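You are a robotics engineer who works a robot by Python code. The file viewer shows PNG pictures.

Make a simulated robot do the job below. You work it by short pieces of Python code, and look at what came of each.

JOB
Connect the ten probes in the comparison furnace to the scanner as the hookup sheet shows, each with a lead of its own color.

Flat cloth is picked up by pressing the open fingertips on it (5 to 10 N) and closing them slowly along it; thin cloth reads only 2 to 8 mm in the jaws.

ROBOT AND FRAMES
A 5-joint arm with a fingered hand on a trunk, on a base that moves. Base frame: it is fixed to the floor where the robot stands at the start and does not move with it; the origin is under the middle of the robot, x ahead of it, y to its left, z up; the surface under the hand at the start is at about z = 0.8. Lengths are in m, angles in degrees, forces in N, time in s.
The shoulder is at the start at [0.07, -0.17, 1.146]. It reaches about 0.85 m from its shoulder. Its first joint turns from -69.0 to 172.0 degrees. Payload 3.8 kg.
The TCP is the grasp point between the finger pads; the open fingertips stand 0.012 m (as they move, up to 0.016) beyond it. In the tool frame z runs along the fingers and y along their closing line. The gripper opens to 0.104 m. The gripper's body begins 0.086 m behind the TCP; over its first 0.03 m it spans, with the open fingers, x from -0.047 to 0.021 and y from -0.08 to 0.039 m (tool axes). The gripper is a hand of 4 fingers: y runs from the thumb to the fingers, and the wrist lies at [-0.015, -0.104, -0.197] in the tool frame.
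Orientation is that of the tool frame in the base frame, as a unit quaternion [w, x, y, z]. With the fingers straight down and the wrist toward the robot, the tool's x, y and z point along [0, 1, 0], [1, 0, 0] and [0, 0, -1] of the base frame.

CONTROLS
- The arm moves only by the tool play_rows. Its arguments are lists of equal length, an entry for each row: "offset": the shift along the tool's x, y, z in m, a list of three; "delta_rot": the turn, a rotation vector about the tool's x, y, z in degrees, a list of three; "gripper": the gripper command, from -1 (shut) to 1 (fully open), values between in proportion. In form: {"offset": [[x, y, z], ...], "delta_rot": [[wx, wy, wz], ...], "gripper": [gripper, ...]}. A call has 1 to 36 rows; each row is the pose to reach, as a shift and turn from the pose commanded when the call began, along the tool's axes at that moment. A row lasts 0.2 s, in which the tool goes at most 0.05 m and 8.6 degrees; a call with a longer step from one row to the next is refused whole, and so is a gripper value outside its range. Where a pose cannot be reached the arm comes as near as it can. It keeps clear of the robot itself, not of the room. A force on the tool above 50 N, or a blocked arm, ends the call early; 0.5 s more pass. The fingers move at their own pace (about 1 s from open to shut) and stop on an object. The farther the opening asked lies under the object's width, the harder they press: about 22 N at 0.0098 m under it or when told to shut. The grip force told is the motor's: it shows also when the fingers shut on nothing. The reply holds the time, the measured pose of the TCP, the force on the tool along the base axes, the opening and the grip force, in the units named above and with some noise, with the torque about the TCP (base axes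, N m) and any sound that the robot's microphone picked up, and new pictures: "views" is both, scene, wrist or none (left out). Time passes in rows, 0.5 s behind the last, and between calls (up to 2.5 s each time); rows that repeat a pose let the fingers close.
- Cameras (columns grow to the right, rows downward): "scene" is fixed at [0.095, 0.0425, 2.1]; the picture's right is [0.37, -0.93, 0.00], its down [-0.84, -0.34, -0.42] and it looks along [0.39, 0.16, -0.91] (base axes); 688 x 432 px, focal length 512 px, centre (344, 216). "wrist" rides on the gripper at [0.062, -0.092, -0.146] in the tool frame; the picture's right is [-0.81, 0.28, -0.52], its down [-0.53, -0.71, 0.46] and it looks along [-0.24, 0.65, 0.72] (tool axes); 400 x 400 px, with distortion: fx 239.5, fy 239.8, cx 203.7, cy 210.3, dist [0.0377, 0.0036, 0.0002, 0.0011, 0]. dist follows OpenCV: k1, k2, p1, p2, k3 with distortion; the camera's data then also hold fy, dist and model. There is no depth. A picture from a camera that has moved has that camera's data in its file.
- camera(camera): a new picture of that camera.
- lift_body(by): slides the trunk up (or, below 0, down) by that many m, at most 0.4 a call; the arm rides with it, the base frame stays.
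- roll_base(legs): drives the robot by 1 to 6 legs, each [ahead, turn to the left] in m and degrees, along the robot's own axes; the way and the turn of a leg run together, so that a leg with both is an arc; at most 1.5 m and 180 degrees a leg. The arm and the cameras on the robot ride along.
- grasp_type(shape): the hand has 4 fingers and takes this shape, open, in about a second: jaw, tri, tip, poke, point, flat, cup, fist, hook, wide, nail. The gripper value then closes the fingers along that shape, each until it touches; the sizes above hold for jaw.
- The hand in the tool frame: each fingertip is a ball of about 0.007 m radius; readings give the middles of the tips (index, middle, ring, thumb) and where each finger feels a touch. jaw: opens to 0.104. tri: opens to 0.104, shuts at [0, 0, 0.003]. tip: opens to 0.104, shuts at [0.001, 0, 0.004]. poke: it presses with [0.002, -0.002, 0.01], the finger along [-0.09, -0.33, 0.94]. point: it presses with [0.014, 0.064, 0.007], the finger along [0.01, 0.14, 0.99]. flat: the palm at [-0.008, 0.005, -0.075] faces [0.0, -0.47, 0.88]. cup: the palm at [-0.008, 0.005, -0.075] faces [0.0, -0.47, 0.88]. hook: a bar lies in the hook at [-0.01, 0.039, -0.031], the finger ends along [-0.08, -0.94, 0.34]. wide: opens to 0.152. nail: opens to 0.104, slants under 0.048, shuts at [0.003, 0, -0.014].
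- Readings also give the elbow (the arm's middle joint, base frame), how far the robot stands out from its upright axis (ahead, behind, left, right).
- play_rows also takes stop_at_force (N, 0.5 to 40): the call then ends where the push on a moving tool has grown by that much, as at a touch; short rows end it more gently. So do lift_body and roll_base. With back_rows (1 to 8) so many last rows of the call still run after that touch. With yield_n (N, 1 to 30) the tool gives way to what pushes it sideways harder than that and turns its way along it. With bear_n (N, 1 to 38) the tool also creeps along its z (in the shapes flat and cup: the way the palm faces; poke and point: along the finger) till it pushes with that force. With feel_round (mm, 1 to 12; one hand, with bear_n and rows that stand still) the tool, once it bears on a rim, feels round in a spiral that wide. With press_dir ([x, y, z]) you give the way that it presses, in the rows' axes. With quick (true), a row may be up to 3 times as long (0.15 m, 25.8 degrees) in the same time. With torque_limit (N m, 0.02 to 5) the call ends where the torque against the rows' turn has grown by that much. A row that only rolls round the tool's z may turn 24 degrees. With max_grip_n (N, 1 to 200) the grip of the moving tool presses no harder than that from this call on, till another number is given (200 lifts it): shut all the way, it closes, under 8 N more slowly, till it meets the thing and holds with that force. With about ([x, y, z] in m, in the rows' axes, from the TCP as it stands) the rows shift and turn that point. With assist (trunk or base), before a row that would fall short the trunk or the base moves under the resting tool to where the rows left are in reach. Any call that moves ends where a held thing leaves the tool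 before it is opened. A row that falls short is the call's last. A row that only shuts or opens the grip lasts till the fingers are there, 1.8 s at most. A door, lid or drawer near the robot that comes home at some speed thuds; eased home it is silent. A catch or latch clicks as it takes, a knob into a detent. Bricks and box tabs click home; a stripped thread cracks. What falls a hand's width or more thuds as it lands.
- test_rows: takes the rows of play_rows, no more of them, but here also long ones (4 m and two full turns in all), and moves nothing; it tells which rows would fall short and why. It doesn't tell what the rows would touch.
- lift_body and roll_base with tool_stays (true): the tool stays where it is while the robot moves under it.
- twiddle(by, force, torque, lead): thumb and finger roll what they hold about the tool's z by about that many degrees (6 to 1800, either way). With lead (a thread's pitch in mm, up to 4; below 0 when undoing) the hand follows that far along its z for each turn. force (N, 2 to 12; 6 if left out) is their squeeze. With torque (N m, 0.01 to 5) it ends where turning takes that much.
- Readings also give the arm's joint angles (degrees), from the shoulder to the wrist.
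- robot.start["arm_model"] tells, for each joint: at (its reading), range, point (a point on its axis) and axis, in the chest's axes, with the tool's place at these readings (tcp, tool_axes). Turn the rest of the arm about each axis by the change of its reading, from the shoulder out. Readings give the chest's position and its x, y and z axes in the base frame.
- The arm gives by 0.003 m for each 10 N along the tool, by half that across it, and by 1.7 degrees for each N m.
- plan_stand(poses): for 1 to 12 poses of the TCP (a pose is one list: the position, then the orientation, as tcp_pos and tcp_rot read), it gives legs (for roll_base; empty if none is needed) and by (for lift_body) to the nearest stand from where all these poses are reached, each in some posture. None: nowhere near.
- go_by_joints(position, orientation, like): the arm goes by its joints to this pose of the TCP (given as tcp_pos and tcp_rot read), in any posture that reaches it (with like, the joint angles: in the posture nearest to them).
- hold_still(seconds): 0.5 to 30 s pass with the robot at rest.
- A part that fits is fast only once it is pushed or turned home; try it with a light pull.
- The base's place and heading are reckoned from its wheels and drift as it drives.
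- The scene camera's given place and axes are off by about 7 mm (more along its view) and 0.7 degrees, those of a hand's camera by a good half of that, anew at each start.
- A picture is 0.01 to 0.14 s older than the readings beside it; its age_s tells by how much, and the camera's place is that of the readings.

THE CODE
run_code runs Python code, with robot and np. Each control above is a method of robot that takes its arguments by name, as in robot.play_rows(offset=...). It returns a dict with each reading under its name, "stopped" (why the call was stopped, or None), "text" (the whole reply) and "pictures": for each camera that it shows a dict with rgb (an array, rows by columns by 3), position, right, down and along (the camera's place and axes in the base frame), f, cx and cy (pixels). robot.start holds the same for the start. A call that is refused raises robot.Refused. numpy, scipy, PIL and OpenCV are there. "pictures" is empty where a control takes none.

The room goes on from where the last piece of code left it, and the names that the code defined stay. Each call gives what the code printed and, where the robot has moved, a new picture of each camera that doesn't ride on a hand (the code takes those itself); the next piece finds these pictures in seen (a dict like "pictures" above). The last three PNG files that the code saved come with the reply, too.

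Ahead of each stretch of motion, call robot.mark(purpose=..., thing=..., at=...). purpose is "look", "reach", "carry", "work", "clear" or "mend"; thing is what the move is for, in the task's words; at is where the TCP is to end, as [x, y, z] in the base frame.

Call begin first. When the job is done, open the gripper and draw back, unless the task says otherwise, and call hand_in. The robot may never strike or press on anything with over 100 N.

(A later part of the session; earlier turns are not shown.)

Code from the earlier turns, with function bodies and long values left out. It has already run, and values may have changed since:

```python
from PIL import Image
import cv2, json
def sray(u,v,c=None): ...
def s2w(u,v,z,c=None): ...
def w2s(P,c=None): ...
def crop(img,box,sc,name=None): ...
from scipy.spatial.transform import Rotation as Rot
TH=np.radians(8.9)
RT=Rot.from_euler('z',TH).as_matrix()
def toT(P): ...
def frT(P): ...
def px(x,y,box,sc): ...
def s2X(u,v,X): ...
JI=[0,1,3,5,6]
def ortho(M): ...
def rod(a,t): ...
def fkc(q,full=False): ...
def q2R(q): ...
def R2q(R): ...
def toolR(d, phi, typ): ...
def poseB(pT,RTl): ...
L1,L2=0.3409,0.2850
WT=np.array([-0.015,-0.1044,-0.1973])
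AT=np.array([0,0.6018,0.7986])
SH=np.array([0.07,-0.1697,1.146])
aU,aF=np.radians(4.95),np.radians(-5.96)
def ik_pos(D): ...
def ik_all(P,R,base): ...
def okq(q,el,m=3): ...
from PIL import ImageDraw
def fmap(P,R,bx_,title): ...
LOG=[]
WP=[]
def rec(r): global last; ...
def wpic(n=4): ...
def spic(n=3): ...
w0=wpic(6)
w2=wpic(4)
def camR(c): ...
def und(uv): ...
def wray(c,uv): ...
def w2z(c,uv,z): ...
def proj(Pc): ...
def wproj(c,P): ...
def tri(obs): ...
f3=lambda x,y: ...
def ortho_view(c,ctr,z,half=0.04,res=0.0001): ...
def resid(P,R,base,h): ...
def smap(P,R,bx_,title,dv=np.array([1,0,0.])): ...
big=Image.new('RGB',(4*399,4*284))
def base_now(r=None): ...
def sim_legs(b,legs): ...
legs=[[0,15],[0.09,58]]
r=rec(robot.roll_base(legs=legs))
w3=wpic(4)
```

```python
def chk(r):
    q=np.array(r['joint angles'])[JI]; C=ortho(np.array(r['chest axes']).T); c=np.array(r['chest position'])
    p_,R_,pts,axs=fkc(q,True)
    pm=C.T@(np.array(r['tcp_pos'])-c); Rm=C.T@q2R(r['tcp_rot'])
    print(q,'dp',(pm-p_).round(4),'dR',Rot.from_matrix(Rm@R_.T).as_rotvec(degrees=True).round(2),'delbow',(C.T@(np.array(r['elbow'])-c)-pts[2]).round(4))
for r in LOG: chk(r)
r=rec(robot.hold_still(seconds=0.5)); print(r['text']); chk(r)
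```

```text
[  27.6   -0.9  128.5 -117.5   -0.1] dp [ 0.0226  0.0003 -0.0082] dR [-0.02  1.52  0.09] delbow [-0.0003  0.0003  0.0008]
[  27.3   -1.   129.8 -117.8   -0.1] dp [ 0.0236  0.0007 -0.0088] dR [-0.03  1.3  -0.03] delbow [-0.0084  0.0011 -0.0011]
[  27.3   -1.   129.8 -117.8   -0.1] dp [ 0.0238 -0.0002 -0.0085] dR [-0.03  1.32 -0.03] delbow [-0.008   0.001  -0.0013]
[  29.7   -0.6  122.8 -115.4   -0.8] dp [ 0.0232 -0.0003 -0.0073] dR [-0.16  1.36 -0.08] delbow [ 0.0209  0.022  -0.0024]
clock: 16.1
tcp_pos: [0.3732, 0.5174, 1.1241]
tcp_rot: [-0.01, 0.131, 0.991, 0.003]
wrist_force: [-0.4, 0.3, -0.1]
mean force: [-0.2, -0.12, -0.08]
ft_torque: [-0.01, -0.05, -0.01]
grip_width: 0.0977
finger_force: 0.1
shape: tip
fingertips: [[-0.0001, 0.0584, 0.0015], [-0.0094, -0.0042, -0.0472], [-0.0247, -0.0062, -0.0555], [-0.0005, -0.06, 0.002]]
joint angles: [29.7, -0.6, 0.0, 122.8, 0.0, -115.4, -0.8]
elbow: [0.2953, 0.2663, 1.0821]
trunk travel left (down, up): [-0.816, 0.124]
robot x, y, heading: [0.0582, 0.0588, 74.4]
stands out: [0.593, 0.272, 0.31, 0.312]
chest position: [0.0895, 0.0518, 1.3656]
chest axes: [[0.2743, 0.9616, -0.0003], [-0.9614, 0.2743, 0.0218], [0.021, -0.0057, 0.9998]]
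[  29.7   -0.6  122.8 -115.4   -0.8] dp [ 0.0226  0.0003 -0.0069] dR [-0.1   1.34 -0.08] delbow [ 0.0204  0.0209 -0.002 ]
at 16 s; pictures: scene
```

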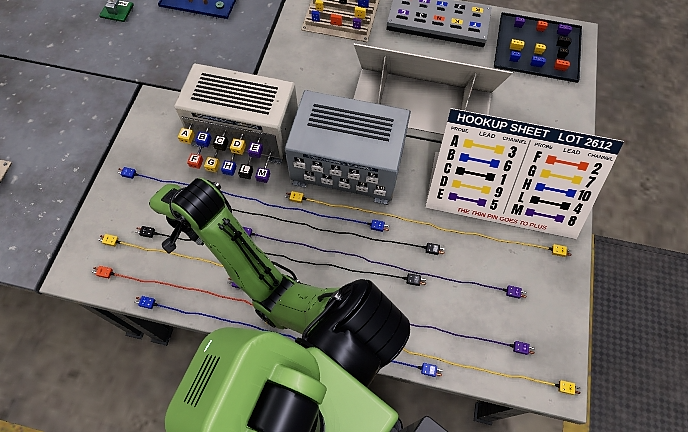

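```python
SHC=np.array([0.07,-0.1697,-0.0003])
def fk(q,full=False):
    q1,q2,q4,q6,q7=np.radians(q)
    e1=np.array([np.cos(q1),0,np.sin(q1)]); e2=np.array([np.sin(q1)*np.cos(q2),-np.sin(q2),-np.cos(q1)*np.cos(q2)]); n=np.cross(e1,e2)
    el=SHC+L1*(np.sin(aU)*e1+np.cos(aU)*e2); W=el+L2*(np.sin(q4+aF)*e1+np.cos(q4+aF)*e2)
    a=np.sin(q4+q6)*e1+np.cos(q4+q6)*e2; x=rod(a,q7)@n; b=np.cross(a,x)
    R=np.stack([x,AT[2]*b+AT[1]*a,AT[2]*a-AT[1]*b],1); p_=W-R@WT
    return (p_,R,el,W,n) if full else (p_,R)
def chest(r=None):
    r=r or last; return toT(r['chest position']),RT.T@ortho(np.array(r['chest axes']).T)
def tcp(r=None):
    r=r or last; return toT(r['tcp_pos']),RT.T@q2R(r['tcp_rot'])
def qn(r=None): return np.array((r or last)['joint angles'])[JI]
def hn(r=None): return 0.342-(r or last)['trunk travel left (down, up)'][1]
def chk(r):
    c,C=chest(r); p_,R_=fk(qn(r)); pm,Rm=tcp(r)
    print(qn(r),'h%.3f'%hn(r),'dp',(C.T@(pm-c)-p_).round(4),'dR',Rot.from_matrix(C.T@Rm@R_.T).as_rotvec(degrees=True).round(2),'tilt',C[:2,2])
for r in LOG: chk(r)
def ikc(P,R,c,C):
    W=(P+R@WT-c)@C-SHC; Rl=C.T@R; a=Rl@AT
    q1,q2,q4,e1,e2,n=ik_pos(W)
    q6=np.arctan2(e1@a,e2@a)-q4; q6=(q6+np.pi)%(2*np.pi)-np.pi
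    xx=Rl[:,0]; q7=np.arctan2(np.cross(n,xx)@a,n@xx)
    return np.degrees(np.stack([q1,q2,q4,q6,q7],-1)),np.degrees(np.arcsin(n@a))
def solve_h(P,R,ch=None,h0=None):
    c,C=ch or chest(); h0=hn() if h0 is None else h0
    hs=np.arange(-0.15,0.3405,0.001); q,res=ikc(np.asarray(P),R,c+np.outer(hs-h0,C[:,2]),C)
    return [(round(hs[i],3),q[i].round(1)) for i in np.nonzero(res[:-1]*res[1:]<=0)[0]]
for phi in (38,42,46):
    print(phi,solve_h([0.683,0.06,0.81],toolR([0,-1,0],phi,2)),solve_h([0.735,0.071,0.85],toolR([1,0,0],phi,2)))
def rel(P,R,frm=None):
    p0,R0=frm or tcp(); return (R0.T@(np.asarray(P)-p0)).tolist(),Rot.from_matrix(R0.T@R).as_rotvec(degrees=True).tolist()
def test(P,R):
    o,d=rel(P,R); return robot.test_rows(offset=[o],delta_rot=[d],gripper=[0])['text'].split('\n')[0]
Rp=toolR([0,-1,0],42,2)
for z in np.arange(0.82,1.0,0.015): print(round(z,3),ikc(np.array([0.683,0.06,z]),Rp,*chest())[1].round(1),test([0.683,0.06,z],Rp)[:230])
```

```text
[  27.6   -0.9  128.5 -117.5   -0.1] h0.000 dp [0.0001 0.0004 0.0001] dR [-0.02  0.09  0.09] tilt [ 0.0246 -0.0038]
[  27.3   -1.   129.8 -117.8   -0.1] h0.220 dp [ 0.0009  0.0007 -0.0005] dR [-0.03 -0.13 -0.02] tilt [ 0.0251 -0.0039]
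[  27.3   -1.   129.8 -117.8   -0.1] h0.220 dp [ 0.0012 -0.0002 -0.0003] dR [-0.02 -0.1  -0.02] tilt [ 0.0246 -0.0038]
[  29.7   -0.6  122.8 -115.4   -0.8] h0.218 dp [ 0.0008 -0.0002  0.0015] dR [-0.16 -0.06 -0.07] tilt [ 0.0205 -0.0097]
[  29.7   -0.6  122.8 -115.4   -0.8] h0.218 dp [0.0002 0.0003 0.0019] dR [-0.1  -0.09 -0.07] tilt [ 0.0199 -0.0089]
38 [(np.float64(0.093), array([ -14.7,   50.1,  106.5, -108.3,   58.3]))] [(np.float64(0.302), array([-28.1,  46.3,  66.3,   7.1,   0.9]))]
42 [(np.float64(0.059), array([ -12.6,   52.1,  109.2, -115. ,   54. ]))] []
46 [(np.float64(0.021), array([ -10. ,   54.4,  112. , -121.9,   49.2]))] []
0.82 -20.3 would fall short: row 1 (row 1: joint 4 at its end (1 is at the shoulder); short by 0.51 m and 73.0 degrees; the last pose is in reach with the trunk moved by -0.15 m; with assist the robot looks for a place from which the rows ar
0.835 -18.7 would fall short: row 1 (row 1: joint 4 at its end (1 is at the shoulder); short by 0.515 m and 75.0 degrees; no clear posture reaches the last pose from here; with assist the robot looks for a place from which the rows are in rea
0.85 -17.1 would fall short: row 1 (row 1: joint 4 at its end (1 is at the shoulder); short by 0.508 m and 75.0 degrees; no clear posture reaches the last pose from here; with assist the robot looks for a place from which the rows are in rea
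0.865 -15.4 would fall short: row 1 (row 1: joint 4 at its end (1 is at the shoulder); short by 0.501 m and 75.0 degrees; no clear posture reaches the last pose from here; it does with the tool turned by [15.0, 2.0, 0.0] degrees about the bas
0.88 -13.5 would fall short: row 1 (row 1: joint 4 at its end (1 is at the shoulder); short by 0.494 m and 75.0 degrees; no clear posture reaches the last pose from here; it does with the base 0.2 m ahead and 0.0 to the left; it does with th
0.895 -11.6 would fall short: row 1 (row 1: joint 4 at its end (1 is at the shoulder); short by 0.487 m and 75.0 degrees; no clear posture reaches the last pose from here; it does with the base 0.1 m ahead and 0.0 to the left; with assist the
0.91 -9.6 would fall short: row 1 (row 1: joint 4 at its end (1 is at the shoulder); short by 0.493 m and 77.0 degrees; no clear posture reaches the last pose from here; with assist the robot looks for a place from which the rows are in rea
0.925 -7.5 would fall short: row 1 (row 1: joint 4 at its end (1 is at the shoulder); short by 0.486 m and 76.0 degrees; no clear posture reaches the last pose from here; with assist the robot looks for a place from which the rows are in rea
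0.94 -5.2 would fall short: row 1 (row 1: joint 4 at its end (1 is at the shoulder); short by 0.48 m and 76.0 degrees; no clear posture reaches the last pose from here; with assist the robot looks for a place from which the rows are in reac
0.955 -2.8 would fall short: row 1 (row 1: joint 4 at its end (1 is at the shoulder); short by 0.475 m and 76.0 degrees; no clear posture reaches the last pose from here; it does with the base 0.6 m ahead and 0.0 to the left and the trunk mo
0.97 -0.3 would fall short: row 1 (row 1: joint 4 at its end (1 is at the shoulder); short by 0.47 m and 76.0 degrees; another posture of the arm reaches the last pose; with assist the robot looks for a place from which the rows are in reac
0.985 2.4 would fall short: row 1 (row 1: joint 4 at its end (1 is at the shoulder); short by 0.466 m and 76.0 degrees; no clear posture reaches the last pose from here; it does with the tool turned by [23.0, -12.0, 14.0] degrees about the 
1.0 5.2 would fall short: row 1 (row 1: joint 4 at its end (1 is at the shoulder); short by 0.467 m and 77.0 degrees; no clear posture reaches the last pose from here; with assist the robot looks for a place from which the rows are in rea
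at 21 s; pictures: scene
```

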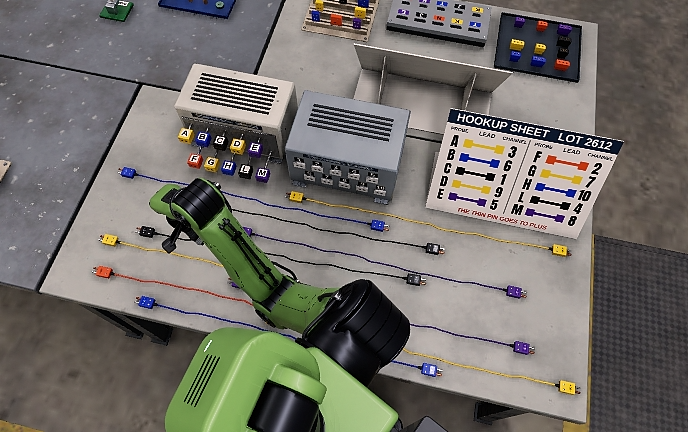

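```python
def fkw(q,ch=None):
    c,C=ch or chest(); p_,R_=fk(q); return c+C@p_,C@R_
def gcmd(wd): return float(np.clip(wd/0.104*2-1,-1,1))
def qpath(qs,vmax=0.035,wmax=6.5,ch=None,nmin=4):
    # smooth joint path through way points, returns joint rows
    from scipy.interpolate import CubicSpline
    qs=np.array(qs,float); t=np.r_[0,np.cumsum(np.linalg.norm(np.diff(qs,axis=0),axis=1)+1e-6)]; t/=t[-1]
    f=CubicSpline(t,qs,bc_type='natural') if len(qs)>2 else (lambda u:qs[0]+np.outer(u,qs[1]-qs[0]))
    u=np.linspace(0,1,121); Q=f(u); F=[fkw(q,ch) for q in Q]
    ds=[max(np.linalg.norm(b[0]-a[0])/vmax,np.degrees(Rot.from_matrix(a[1].T@b[1]).magnitude())/wmax) for a,b in zip(F[:-1],F[1:])]
    S=np.r_[0,np.cumsum(ds)]+np.arange(121)*1e-9; n=max(nmin,int(np.ceil(S[-1]))+2)
    v=np.minimum(1,np.minimum((np.arange(n)+1)/3,(n-np.arange(n))/3)); sv=np.cumsum(v)/v.sum()*S[-1]
    return f(np.interp(sv,S,u))
def rows_from(poses,frm=None):
    o,d=zip(*[rel(P,R,frm) for P,R in poses]); return list(o),list(d)
def short(r):
    keys=('clock','stopped','grip_width','finger_force','wrist_force','mean force','ft_torque')
    P,R=tcp(r); print({k:r[k] for k in keys if k in r and r[k] is not None},'tcp',P,'q',qn(r),'h%.3f'%hn(r))
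    known=set(LOG[0].keys())|{'mean force'}
    for k in r:
        if k not in known and k!='pictures': print('   ',k,':',r[k])
PHI=35
Rp=toolR([0,-1,0],PHI,2); Pg=np.array([0.683,0.06,0.8075])
sol=solve_h(Pg,Rp); print(sol,solve_h([0.735,0.071,0.85],toolR([1,0,0],PHI,2)))
qg=sol[0][1]
Q=qpath([qn(),qg]); poses=[fkw(q) for q in Q]; o,d=rows_from(poses)
print(len(Q),np.array([p_[0] for p_ in poses]))
g=list(np.linspace(0.9,gcmd(0.042),len(Q)))
t=robot.test_rows(offset=o,delta_rot=d,gripper=g); print(t['text'])
```

```text
[(np.float64(0.113), array([ -16.2,   49. ,  104.5, -103.3,   61.2]))] [(np.float64(0.276), array([-33.4,  52.1,  73.1,   4. ,   9.3]))]
18 [[0.4538 0.4482 1.1136]
 [0.4635 0.4378 1.0967]
 [0.4779 0.4206 1.0722]
 [0.4922 0.4017 1.0489]
 [0.5063 0.3813 1.027 ]
 [0.5204 0.3593 1.0065]
 [0.5344 0.3359 0.9876]
 [0.5485 0.3113 0.9704]
 [0.5626 0.2855 0.9551]
 [0.5768 0.2587 0.9417]
 [0.5913 0.2311 0.9304]
 [0.6059 0.2027 0.9213]
 [0.6209 0.1739 0.9145]
 [0.6363 0.1449 0.9101]
 [0.6521 0.1158 0.9083]
 [0.6684 0.0869 0.9092]
 [0.6797 0.068  0.9113]
 [0.6854 0.0587 0.9128]]
every row is in reach
fingertips at the last pose, as now bent (base frame): [[0.7, 0.177, 0.914], [0.635, 0.188, 0.959], [0.633, 0.18, 0.975], [0.583, 0.159, 0.913]]
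at 23 s; pictures: scene
```

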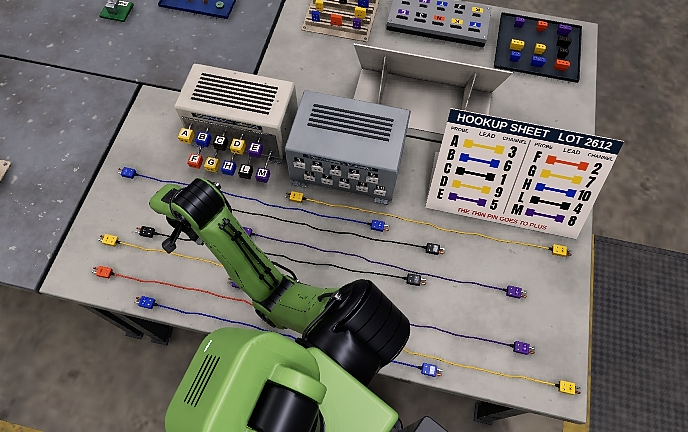

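```python
r=rec(robot.play_rows(offset=o,delta_rot=d,gripper=g)); short(r); chk(r); print(r['fingertips'])
P,R=tcp(); print(P-poses[-1][0],Rot.from_matrix(R@poses[-1][1].T).as_rotvec(degrees=True))
w4=wpic(4); crop(w4['rgb'],(0,0,400,400),3,'a.png')
```

```text
{'clock': 29.3, 'grip_width': 0.0408, 'finger_force': 0.1, 'wrist_force': [-0.3, 0.7, 0.3], 'ft_torque': [-0.03, 0.02, -0.03]} tcp [0.6659 0.0572 0.9235] q [ -18.3   49.2  109.7 -107.    63. ] h0.218
    joints allow a turn about the tool's z of : [0.0, 0.0]
[ -18.3   49.2  109.7 -107.    63. ] h0.218 dp [ 0.0004 -0.0003  0.0009] dR [-0.05 -0.06 -0.02] tilt [ 0.02   -0.0094]
[[-0.0001, 0.0267, 0.0042], [-0.0094, -0.0042, -0.0472], [-0.0247, -0.0062, -0.0555], [0.0002, -0.0283, 0.0027]]
[-0.0196 -0.0015  0.0107] [ 0.2202 -0.2951 -0.0273]
at 29 s; pictures: scene, a.png
```

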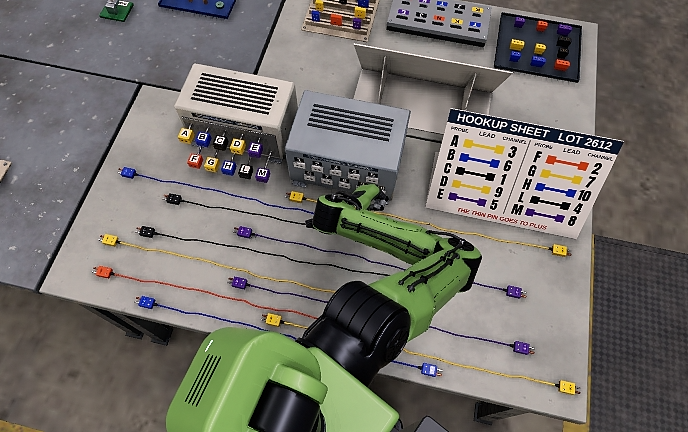

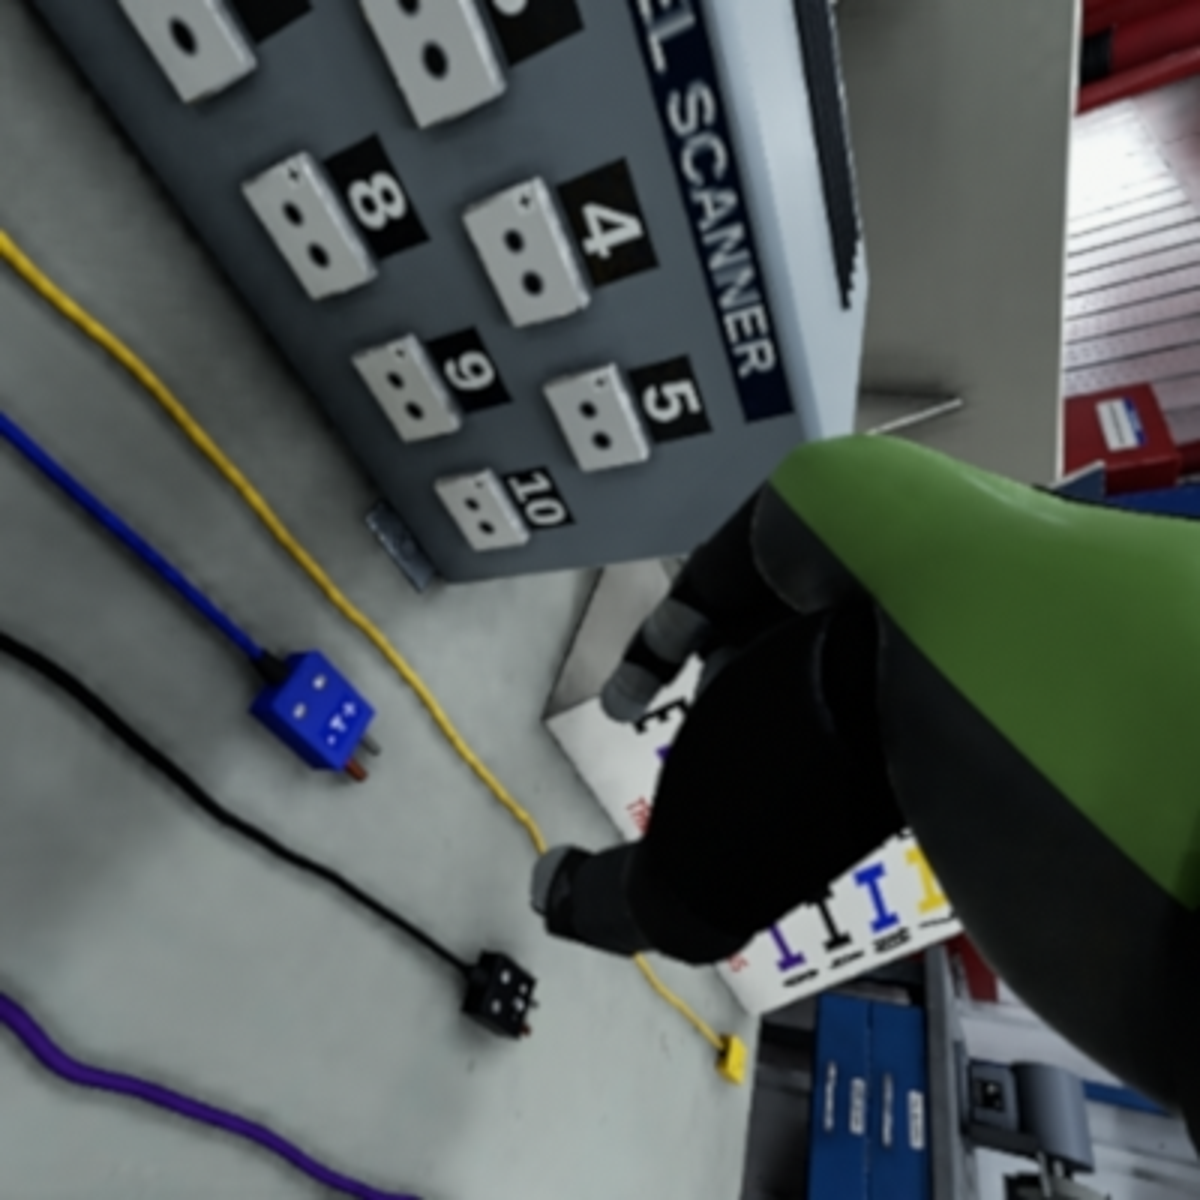

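```python
t=robot.test_rows(offset=[[0,0,0]],delta_rot=[[0,0,0]],gripper=[g[-1]]); ft=np.array(t['fingertips at the last pose, as now bent (base frame)']); print(toT(ft))
P,R=tcp(); print(P+np.array(last['fingertips'])@R.T)
for nm,a in (('screw far',(320,682)),('screw near',(300,710)),('c1',(318,650)),('c2',(376,711)),('c3',(336,768)),('c4',(272,710))):
    print(nm,toT(w2z(w4,f3(*a),0.8127)[0]))
crop(ortho_view(w4,[0.683,0.06],0.8127,0.045),(0,0,900,900),1,'a.png')
crop(w4['rgb'],(75,205,135,270),16,'b.png')
crop(w4['rgb'],(70,0,270,200),7,'c.png')
```

```text
[[0.6874 0.0654 0.912 ]
 [0.6564 0.0875 0.959 ]
 [0.6532 0.0799 0.975 ]
 [0.6328 0.0659 0.912 ]]
[[0.6926 0.0547 0.9203]
 [0.6613 0.0764 0.9676]
 [0.6592 0.0686 0.9831]
 [0.6376 0.0558 0.921 ]]
screw far [0.6887 0.0701 0.8127]
screw near [0.677  0.0701 0.8127]
c1 [0.6961 0.0775 0.8127]
c2 [0.6968 0.0449 0.8127]
c3 [0.6714 0.0465 0.8127]
c4 [0.6707 0.078  0.8127]
at 29 s; pictures: scene, a.png, b.png, c.png
```

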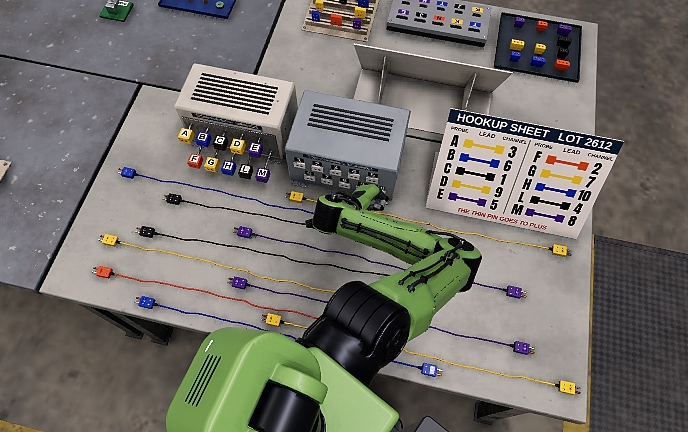

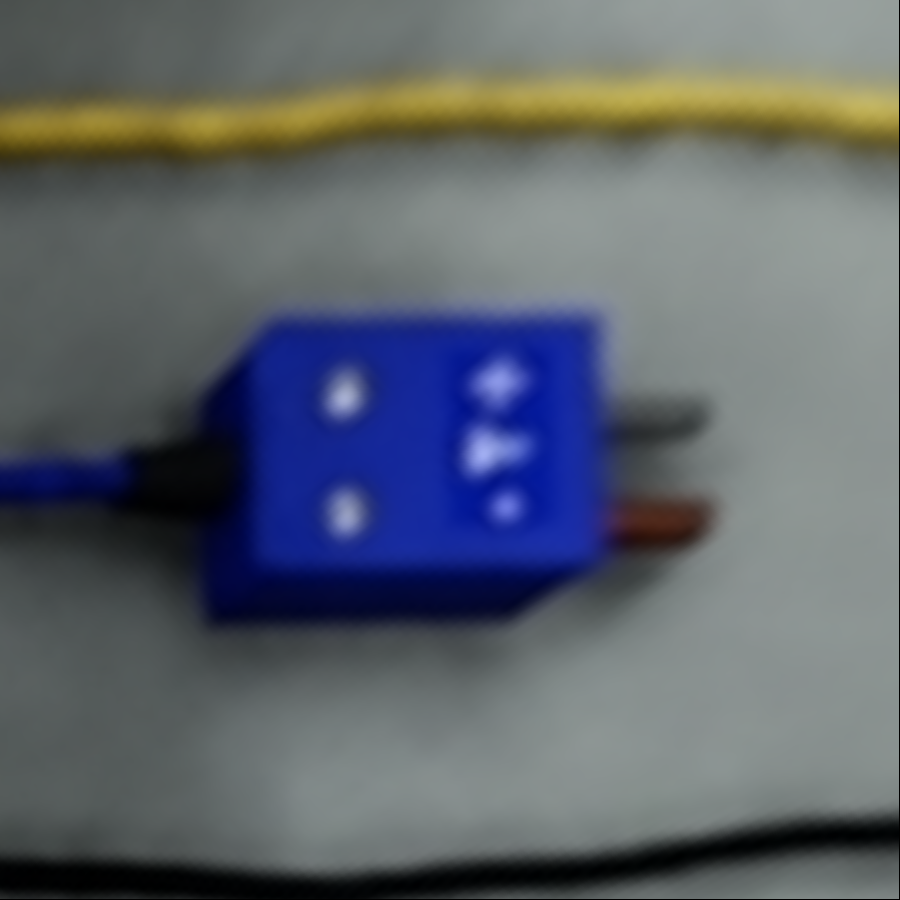

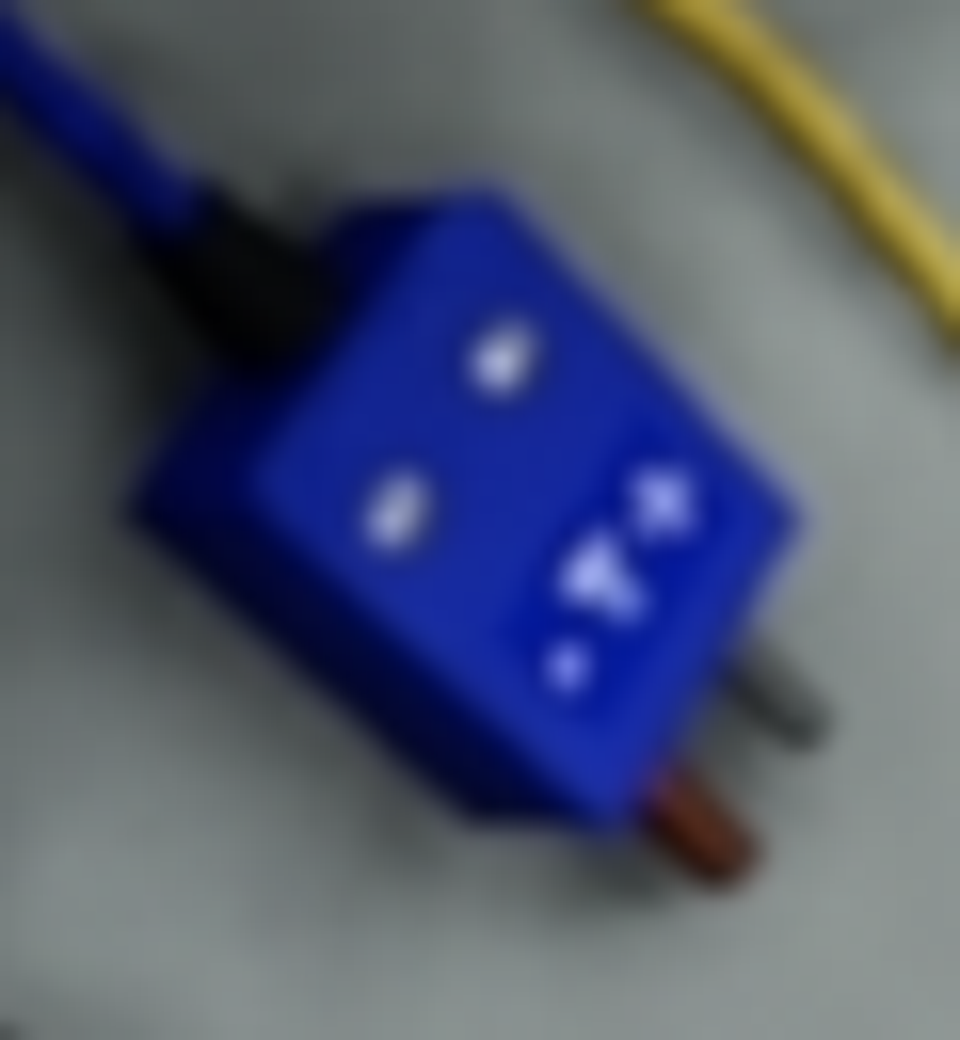

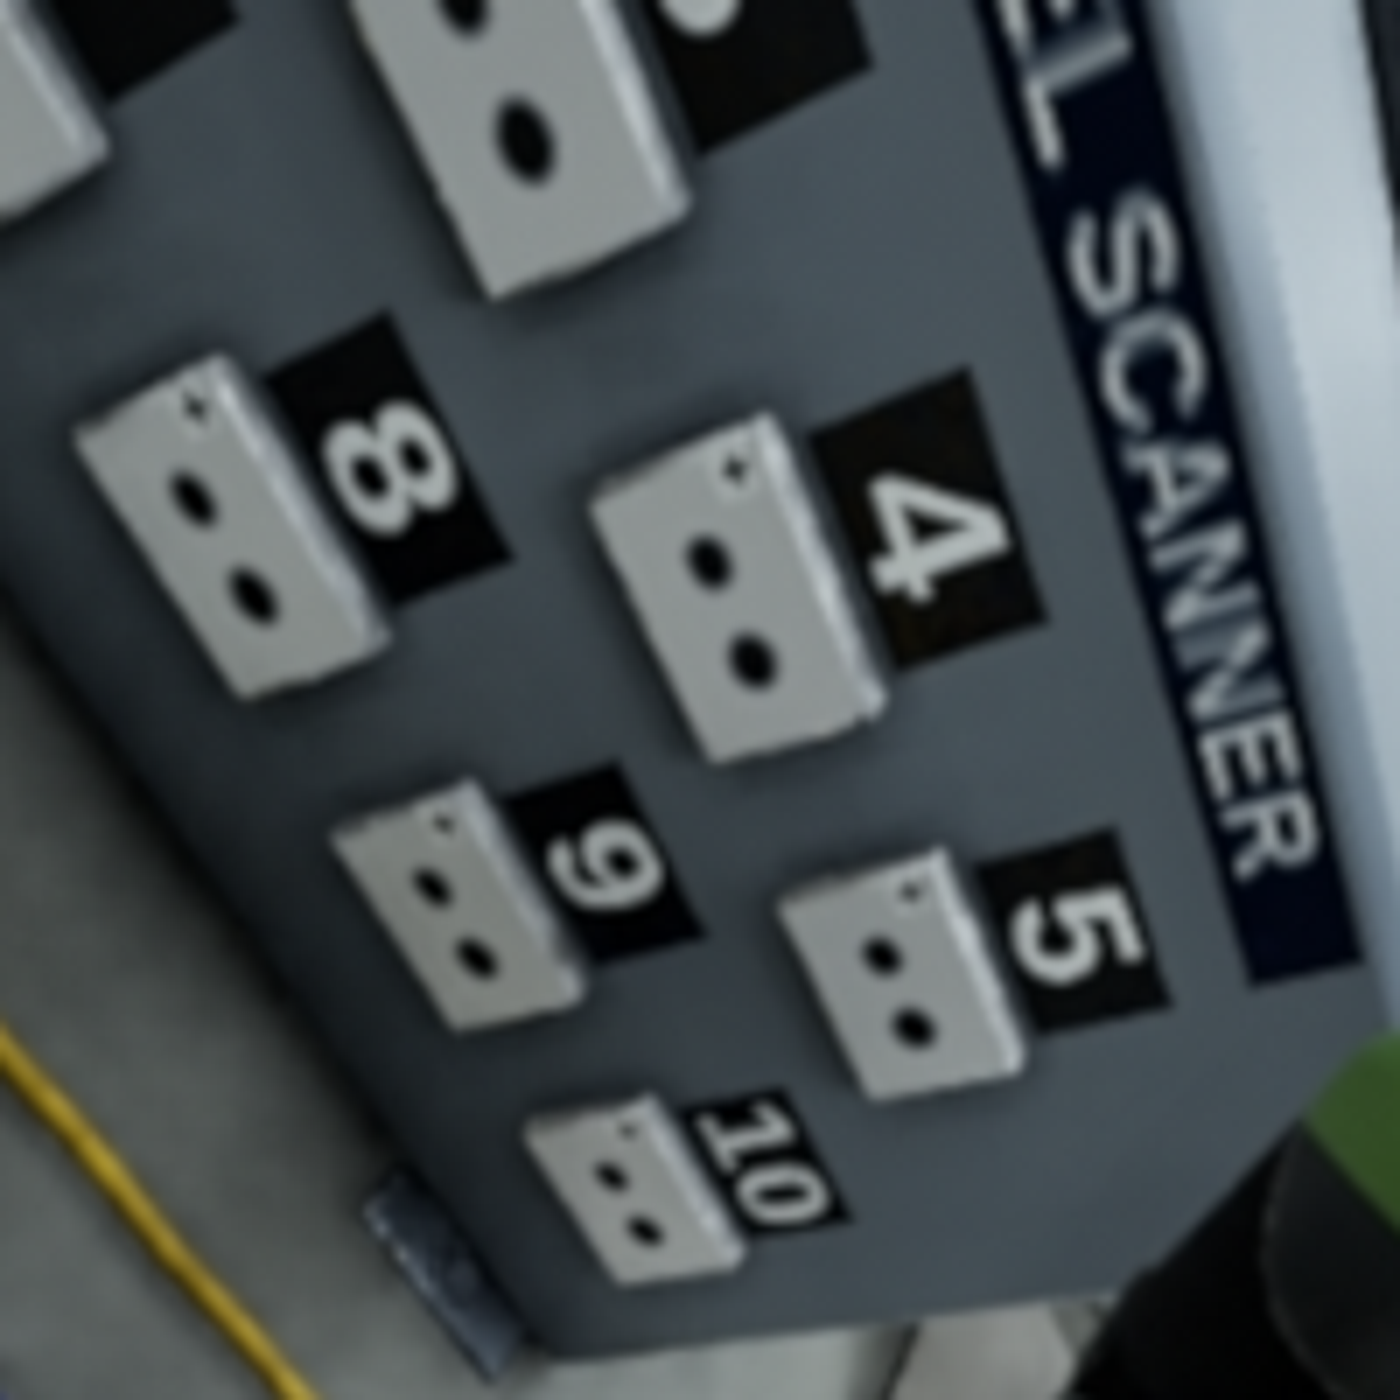

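```python
c_=robot.camera(camera='wrist')['pictures']['wrist']; print(c_['position']-w4['position'])
P,R=tcp()
Pg=np.array([0.6838,0.063,0.8075]); Rp=toolR([np.sin(np.radians(1)),-1,0],PHI,2); Rp=ortho(Rp)
for z in np.arange(0.87,0.96,0.005): print(round(z,3),ikc(np.array([Pg[0],Pg[1],z]),Rp,*chest())[1].round(1),test([Pg[0],Pg[1],z],Rp)[:150])
```

```text
[0. 0. 0.]
0.87 -7.5 would fall short: row 1 (row 1: the arm can't take that pose from this posture; short by 0.049 m and 2.0 degrees; the last pose is in reach with the t
0.875 -6.8 would fall short: row 1 (row 1: the arm can't take that pose from this posture; short by 0.045 m and 2.0 degrees; the last pose is in reach with the t
0.88 -6.1 would fall short: row 1 (row 1: the arm can't take that pose from this posture; short by 0.043 m and 1.0 degrees; the last pose is in reach with the t
0.885 -5.4 would fall short: row 1 (row 1: the arm can't take that pose from this posture; short by 0.033 m and 1.0 degrees; no clear posture reaches the last po
0.89 -4.6 would fall short: row 1 (row 1: the arm can't take that pose from this posture; short by 0.03 m and 1.0 degrees; no clear posture reaches the last pos
0.895 -3.9 would fall short: row 1 (row 1: the arm can't take that pose from this posture; short by 0.024 m and 1.0 degrees; no clear posture reaches the last po
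0.9 -3.1 would fall short: row 1 (row 1: the arm can't take that pose from this posture; short by 0.021 m and 1.0 degrees; no clear posture reaches the last po
0.905 -2.3 would fall short: row 1 (row 1: the arm can't take that pose from this posture; short by 0.018 m and 1.0 degrees; no clear posture reaches the last po
0.91 -1.5 would fall short: row 1 (row 1: the arm can't take that pose from this posture; short by 0.012 m and 1.0 degrees; no clear posture reaches the last po
0.915 -0.6 every row is in reach
0.92 0.2 every row is in reach
0.925 1.1 every row is in reach
0.93 2.0 every row is in reach
0.935 2.9 would fall short: row 1 (row 1: the arm can't take that pose from this posture; short by 0.011 m and 1.0 degrees; no clear posture reaches the last po
0.94 3.9 would fall short: row 1 (row 1: the arm can't take that pose from this posture; short by 0.01 m and 1.0 degrees; no clear posture reaches the last pos
0.945 4.8 would fall short: row 1 (row 1: the arm can't take that pose from this posture; short by 0.02 m and 1.0 degrees; no clear posture reaches the last pos
0.95 5.8 would fall short: row 1 (row 1: the arm can't take that pose from this posture; short by 0.023 m and 1.0 degrees; no clear posture reaches the last po
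0.955 6.9 would fall short: row 1 (row 1: the arm can't take that pose from this posture; short by 0.026 m and 1.0 degrees; no clear posture reaches the last po
at 29 s; pictures: scene
```

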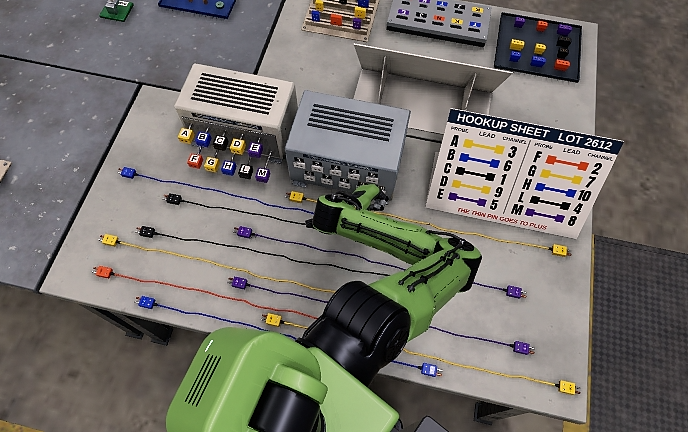

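```python
import time
FK_='fingertips at the last pose, as now bent (base frame)'
def cmd_pose():
    offs=np.array([[1.5,0,0],[-1.5,0,0],[0,1.5,0],[0,-1.5,0],[0,0,1.5],[0,0,-1.5]]); ft=np.array(last['fingertips']); A=[];B=[]
    for o_ in offs:
        t=robot.test_rows(offset=[o_.tolist()],delta_rot=[[0,0,0]],gripper=[0]); A.append(ft+o_); B.append(toT(np.array(t[FK_])))
    A=np.concatenate(A);B=np.concatenate(B); R=ortho((B-B.mean(0)).T@(A-A.mean(0))); return B.mean(0)-R@A.mean(0),R
t0=time.time(); CP=cmd_pose(); print(time.time()-t0)
def dpose(a,b): return (a[0]-b[0]).round(4),Rot.from_matrix(a[1]@b[1].T).as_rotvec(degrees=True).round(2)
print(CP[0],dpose(tcp(),CP),ikc(*CP,*chest()),ikc(*tcp(),*chest()))
# camera pose in the tool frame from all readings
X_=[(q2R(w_['read']['tcp_rot']).T@camR(w_),q2R(w_['read']['tcp_rot']).T@(w_['position']-w_['read']['tcp_pos'])) for w_ in WP]
for a,b in X_: print(Rot.from_matrix(a).as_rotvec(degrees=True),b)
```

```text
2.639756917953491
[0.6607 0.0678 0.9151] (array([ 0.0052, -0.0106,  0.0084]), array([0.46, 0.14, 0.23])) (array([ -15.344 ,   44.5617,  108.0829, -107.7669,   60.7407]), np.float64(-4.861069435483208)) (array([ -18.2615,   49.3269,  109.7703, -107.0805,   63.0396]), np.float64(0.08235757704083056))
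[-33.3917  48.381  142.5226] [ 0.0614 -0.0929 -0.1453]
[-33.2985  47.9975 142.4328] [ 0.0606 -0.0937 -0.1462]
[-33.3142  48.1119 142.4171] [ 0.0614 -0.0939 -0.146 ]
[-33.1715  48.2451 142.4705] [ 0.0646 -0.0929 -0.1444]
[-33.3571  48.2349 142.5278] [ 0.0628 -0.0928 -0.1454]
at 29 s; pictures: scene
```

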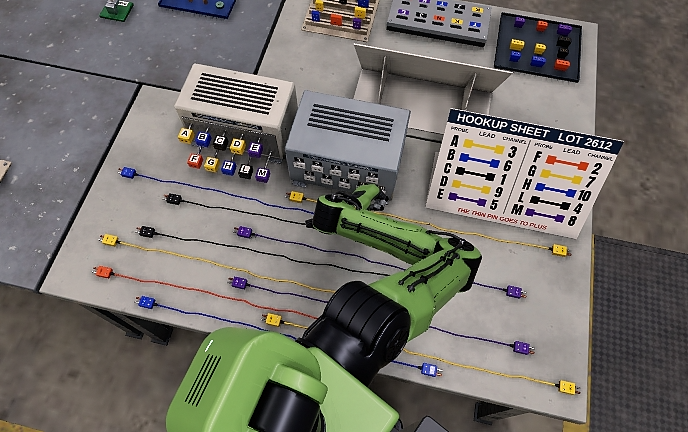

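```python
def zfit(P,R,ch=None,span=0.3):
    # height at which the pose can be taken with the trunk as it is
    zs=np.arange(-span,span,0.0005); c,C=ch or chest(); q,res=ikc(np.asarray(P)+np.outer(zs,C[:,2]),R,c,C)
    ii=np.nonzero(res[:-1]*res[1:]<=0)[0]; return [(zs[i],q[i]) for i in ii]
def lerp(a,b,n):
    rv=Rot.from_matrix(a[1].T@b[1]).as_rotvec()
    return [(a[0]+(b[0]-a[0])*u,a[1]@Rot.from_rotvec(rv*u).as_matrix()) for u in np.arange(1,n+1)/n]
def play(poses,grip,**kw):
    global CP
    o,d=rows_from(poses,CP); g_=list(map(float,grip)) if np.ndim(grip) else [float(grip)]*len(o)
    r=rec(robot.play_rows(offset=o,delta_rot=d,gripper=g_,**kw)); short(r)
    CP=cmd_pose(); print('  cmd-aim',dpose(CP,poses[-1]),'meas-cmd',dpose(tcp(),CP),'res %.2f'%ikc(*CP,*chest())[1],'tilt',chest()[1][:2,2])
    return r
Rp=toolR([np.sin(np.radians(1)),-np.cos(np.radians(1)),0],PHI,2)
dz,qq=zfit(Pg,Rp)[0]; print(dz,qq)
tgt=(Pg+dz*chest()[1][:,2],Rp)
GO=gcmd(0.042)
r=play(lerp(CP,tgt,3),GO); print(r['text'])
```

```text
0.10850000000000037 [ -15.7797   49.0176  105.0005 -103.3486   60.2194]
{'clock': 30.2, 'grip_width': 0.0421, 'finger_force': 0.1, 'wrist_force': [-0.5, 0.1, 0.1], 'ft_torque': [0.0, 0.06, -0.01]} tcp [0.6739 0.0583 0.921 ] q [ -17.5   49.3  107.9 -106.    62.1] h0.218
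    out of reach, approached as far as the arm can : row 2 (row 2: the arm can't take that pose from this posture; short by 0.009 m and 1.0 degrees)
    joints allow a turn about the tool's z of : [0.0, 0.0]
  cmd-aim (array([-0.0169,  0.0041, -0.0015]), array([-0.43, -0.65, -0.82])) meas-cmd (array([ 0.0049, -0.0077,  0.0065]), array([ 0.06,  0.4 , -0.23])) res -4.02 tilt [ 0.0199 -0.0093]
clock: 30.2
tcp_pos: [0.6568, 0.1619, 0.921]
tcp_rot: [0.232, 0.62, 0.723, -0.196]
wrist_force: [-0.5, 0.1, 0.1]
ft_torque: [0.0, 0.06, -0.01]
grip_width: 0.0421
finger_force: 0.1
shape: tip
fingertips: [[0.0002, 0.0276, 0.0046], [-0.0094, -0.0042, -0.0472], [-0.0247, -0.0062, -0.0555], [0.0, -0.0284, 0.0025]]
joint angles: [-17.5, 49.3, 0.0, 107.9, 0.0, -106.0, 62.1]
elbow: [0.4794, -0.0255, 1.1461]
out of reach, approached as far as the arm can: row 2 (row 2: the arm can't take that pose from this posture; short by 0.009 m and 1.0 degrees)
joints allow a turn about the tool's z of: [0.0, 0.0]
trunk travel left (down, up): [-0.816, 0.124]
robot x, y, heading: [0.0583, 0.0588, 74.4]
stands out: [0.369, 0.272, 0.31, 0.584]
chest position: [0.0895, 0.0504, 1.3658]
chest axes: [[0.2744, 0.9616, 0.0001], [-0.9614, 0.2743, 0.022], [0.0211, -0.0061, 0.9998]]
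at 30 s; pictures: scene
```

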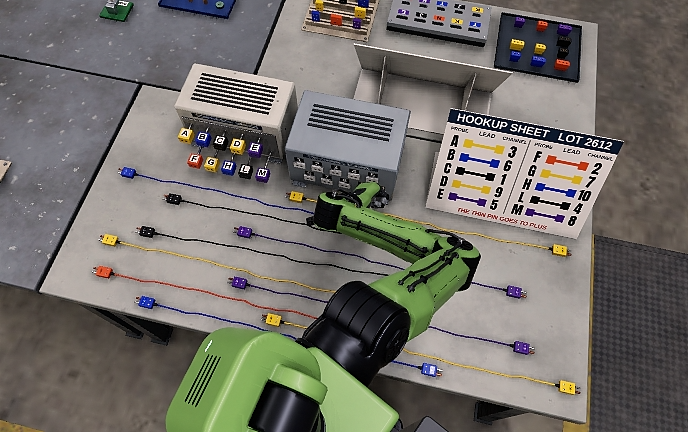

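```python
w5=wpic(4)
XR=Rot.from_matrix([q2R(w_['read']['tcp_rot']).T@camR(w_) for w_ in (w0,w2,w4,w5)]).mean().as_matrix()
Xt=np.mean([q2R(w_['read']['tcp_rot']).T@(w_['position']-w_['read']['tcp_pos']) for w_ in (w0,w2,w4,w5)],axis=0); print(Xt,XR)
XR=ortho(XR); Xt=np.array([0.062,-0.0925,-0.1456])
def camtool(c):
    R=RT.T@camR(c)@XR.T; return toT(c['position'])-R@Xt,R
def real(): return camtool(robot.camera(camera='wrist')['pictures']['wrist'])
def chest0(r=None):
    b=base_now(r); return np.array([b[0],b[1],1.1503+hn(r)]),Rot.from_euler('z',b[2],degrees=True).as_matrix()
def grad(T,ch):
    P,R=T; r0=ikc(P,R,*ch)[1]; e=1e-5
    gp=np.array([(ikc(P+e*v,R,*ch)[1]-r0)/e for v in np.eye(3)]); gr=np.array([(ikc(P,Rot.from_rotvec(e*v).as_matrix()@R,*ch)[1]-r0)/e for v in np.eye(3)])
    return r0,gp,gr
print('untilted res of cmd',ikc(*CP,*chest0())[1], 'q',ikc(*CP,*chest0())[0])
print(grad(CP,chest())); print(dpose(real(),CP)); print(dpose(camtool(w4),(np.array([0.6607,0.0678,0.9151]),CP[1])))
print(robot.start['elbow'],last['elbow'], frT(chest0()[0]+chest0()[1]@fk(qn(),True)[2]), frT(chest()[0]+chest()[1]@fk(qn(),True)[2]), frT(chest0()[0]+chest0()[1]@fk(ikc(*CP,*chest0())[0],True)[2]))
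```

```text
[ 0.062  -0.0935 -0.1454] [[-0.8106 -0.5325 -0.2435]
 [ 0.2749 -0.7133  0.6447]
 [-0.517   0.4557  0.7246]]
untilted res of cmd -0.02775277020470296 q [ -16.0209   48.2955  101.7361 -100.7168   60.9621]
(np.float64(-4.023834279746074), array([  92.7235, -201.4874,  158.8442]), array([72.6826, 83.0748, -2.7162]))
(array([ 0.0031, -0.008 ,  0.0056]), array([ 0.09,  0.32, -0.25]))
(array([ 0.0048, -0.0101,  0.0078]), array([ 0.57,  0.22, -0.21]))
[0.2532, -0.1636, 0.8596] [0.4794, -0.0255, 1.1461] [ 0.4782 -0.0258  1.1479] [ 0.5042 -0.0352  1.1361] [ 0.4756 -0.0204  1.1427]
at 30 s; pictures: none, as the robot has not moved
```

```python
WW=0.8; Xt=np.array([0.062,-0.093,-0.1455])
DATA=[]
def rv2R(v): return Rot.from_rotvec(v).as_matrix()
def onman(Pt,R,ch=None,about=np.zeros(3)):
    # pose with tool point 'about' at Pt, turned as little as can be so that the real arm can take it
    ch=ch or chest(); Pt=np.asarray(Pt,float)
    for i in range(8):
        r0,gp,gr=grad((Pt-R@about,R),ch); g_=gr-np.cross(R@about,gp)
        if abs(r0)<1e-3: break
        R=rv2R(-r0*g_/(g_@g_))@R
    return Pt-R@about,R
def tocmd(T,ch=None,ch0=None):
    ch=ch or chest(); ch0=ch0 or chest0(); _,gp,gr=grad(T,ch); gr=gr/WW**2
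    f=lambda l:(T[0]+l*gp,rv2R(l*gr)@T[1]); l=0
    for i in range(8):
        r0=ikc(*f(l),*ch0)[1]; r1=ikc(*f(l+1e-8),*ch0)[1]
        if abs(r0)<1e-3: break
        l-=r0*1e-8/(r1-r0)
    return f(l)
def after(r,aim=None):
    global CP
    CP=cmd_pose(); c_=robot.camera(camera='wrist')['pictures']['wrist']; T=camtool(c_)
    DATA.append(dict(cmd=CP,cam={k:c_[k] for k in('position','right','down','along')},read=LOG[-1]))
    print('  real',T[0],'tilt',chest()[1][:2,2],'res0 %.2f'%ikc(*CP,*chest0())[1], *(('err',*dpose(T,aim)) if aim else ()))
    return T
def play(poses,grip,**kw):
    cm=[tocmd(T) for T in poses]
    o,d=rows_from(cm,CP); g_=list(map(float,grip)) if np.ndim(grip) else [float(grip)]*len(o)
    r=rec(robot.play_rows(offset=o,delta_rot=d,gripper=g_,**kw)); short(r); after(r,poses[-1]); return r
def lift(by,**kw):
    T=real(); r=rec(robot.lift_body(by=float(by),**kw)); short(r); after(r,(T[0]+[0,0,by],T[1])); return r
DATA.append(dict(cmd=CP,cam={k:w5[k] for k in('position','right','down','along')},read=LOG[-1]))
tgt=onman(Pg+[0,0,0.1085],Rp); print(tgt[0],dpose(tocmd(tgt),tgt))
r=play([onman(*T) for T in lerp(real(),tgt,2)],GO)
r=lift(-0.075)
w6=wpic(4); crop(w6['rgb'],(0,0,400,400),3,'a.png')
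crop(ortho_view(w6,[0.683,0.06],0.8127,0.045),(0,0,900,900),1,'b.png')
```

```text
[0.6838 0.063  0.916 ] (array([-0.003 ,  0.008 , -0.0067]), array([-0.26, -0.29,  0.  ]))
{'clock': 30.9, 'grip_width': 0.0421, 'finger_force': 0.0, 'wrist_force': [0.4, 0.3, 0.2], 'ft_torque': [-0.01, 0.0, 0.01]} tcp [0.6841 0.0621 0.915 ] q [ -15.8   48.9  105.  -103.5   60.3] h0.218
    joints allow a turn about the tool's z of : [0.0, 0.0]
  real [0.6847 0.063  0.916 ] tilt [ 0.0201 -0.0091] res0 0.00 err [ 0.0009 -0.     -0.    ] [-0.32  0.01 -0.21]
{'clock': 32.4, 'grip_width': 0.0421, 'finger_force': 0.3, 'wrist_force': [0.5, 0.2, -0.6], 'ft_torque': [0.0, 0.01, 0.01]} tcp [0.6846 0.0645 0.8406] q [ -15.7   48.9  104.8 -103.3   60.2] h0.143
  real [0.6848 0.0653 0.8405] tilt [ 0.0198 -0.0092] res0 -0.00 err [ 0.0001  0.0023 -0.0005] [ 0.18 -0.01  0.18]
at 32 s; pictures: scene, a.png, b.png
```

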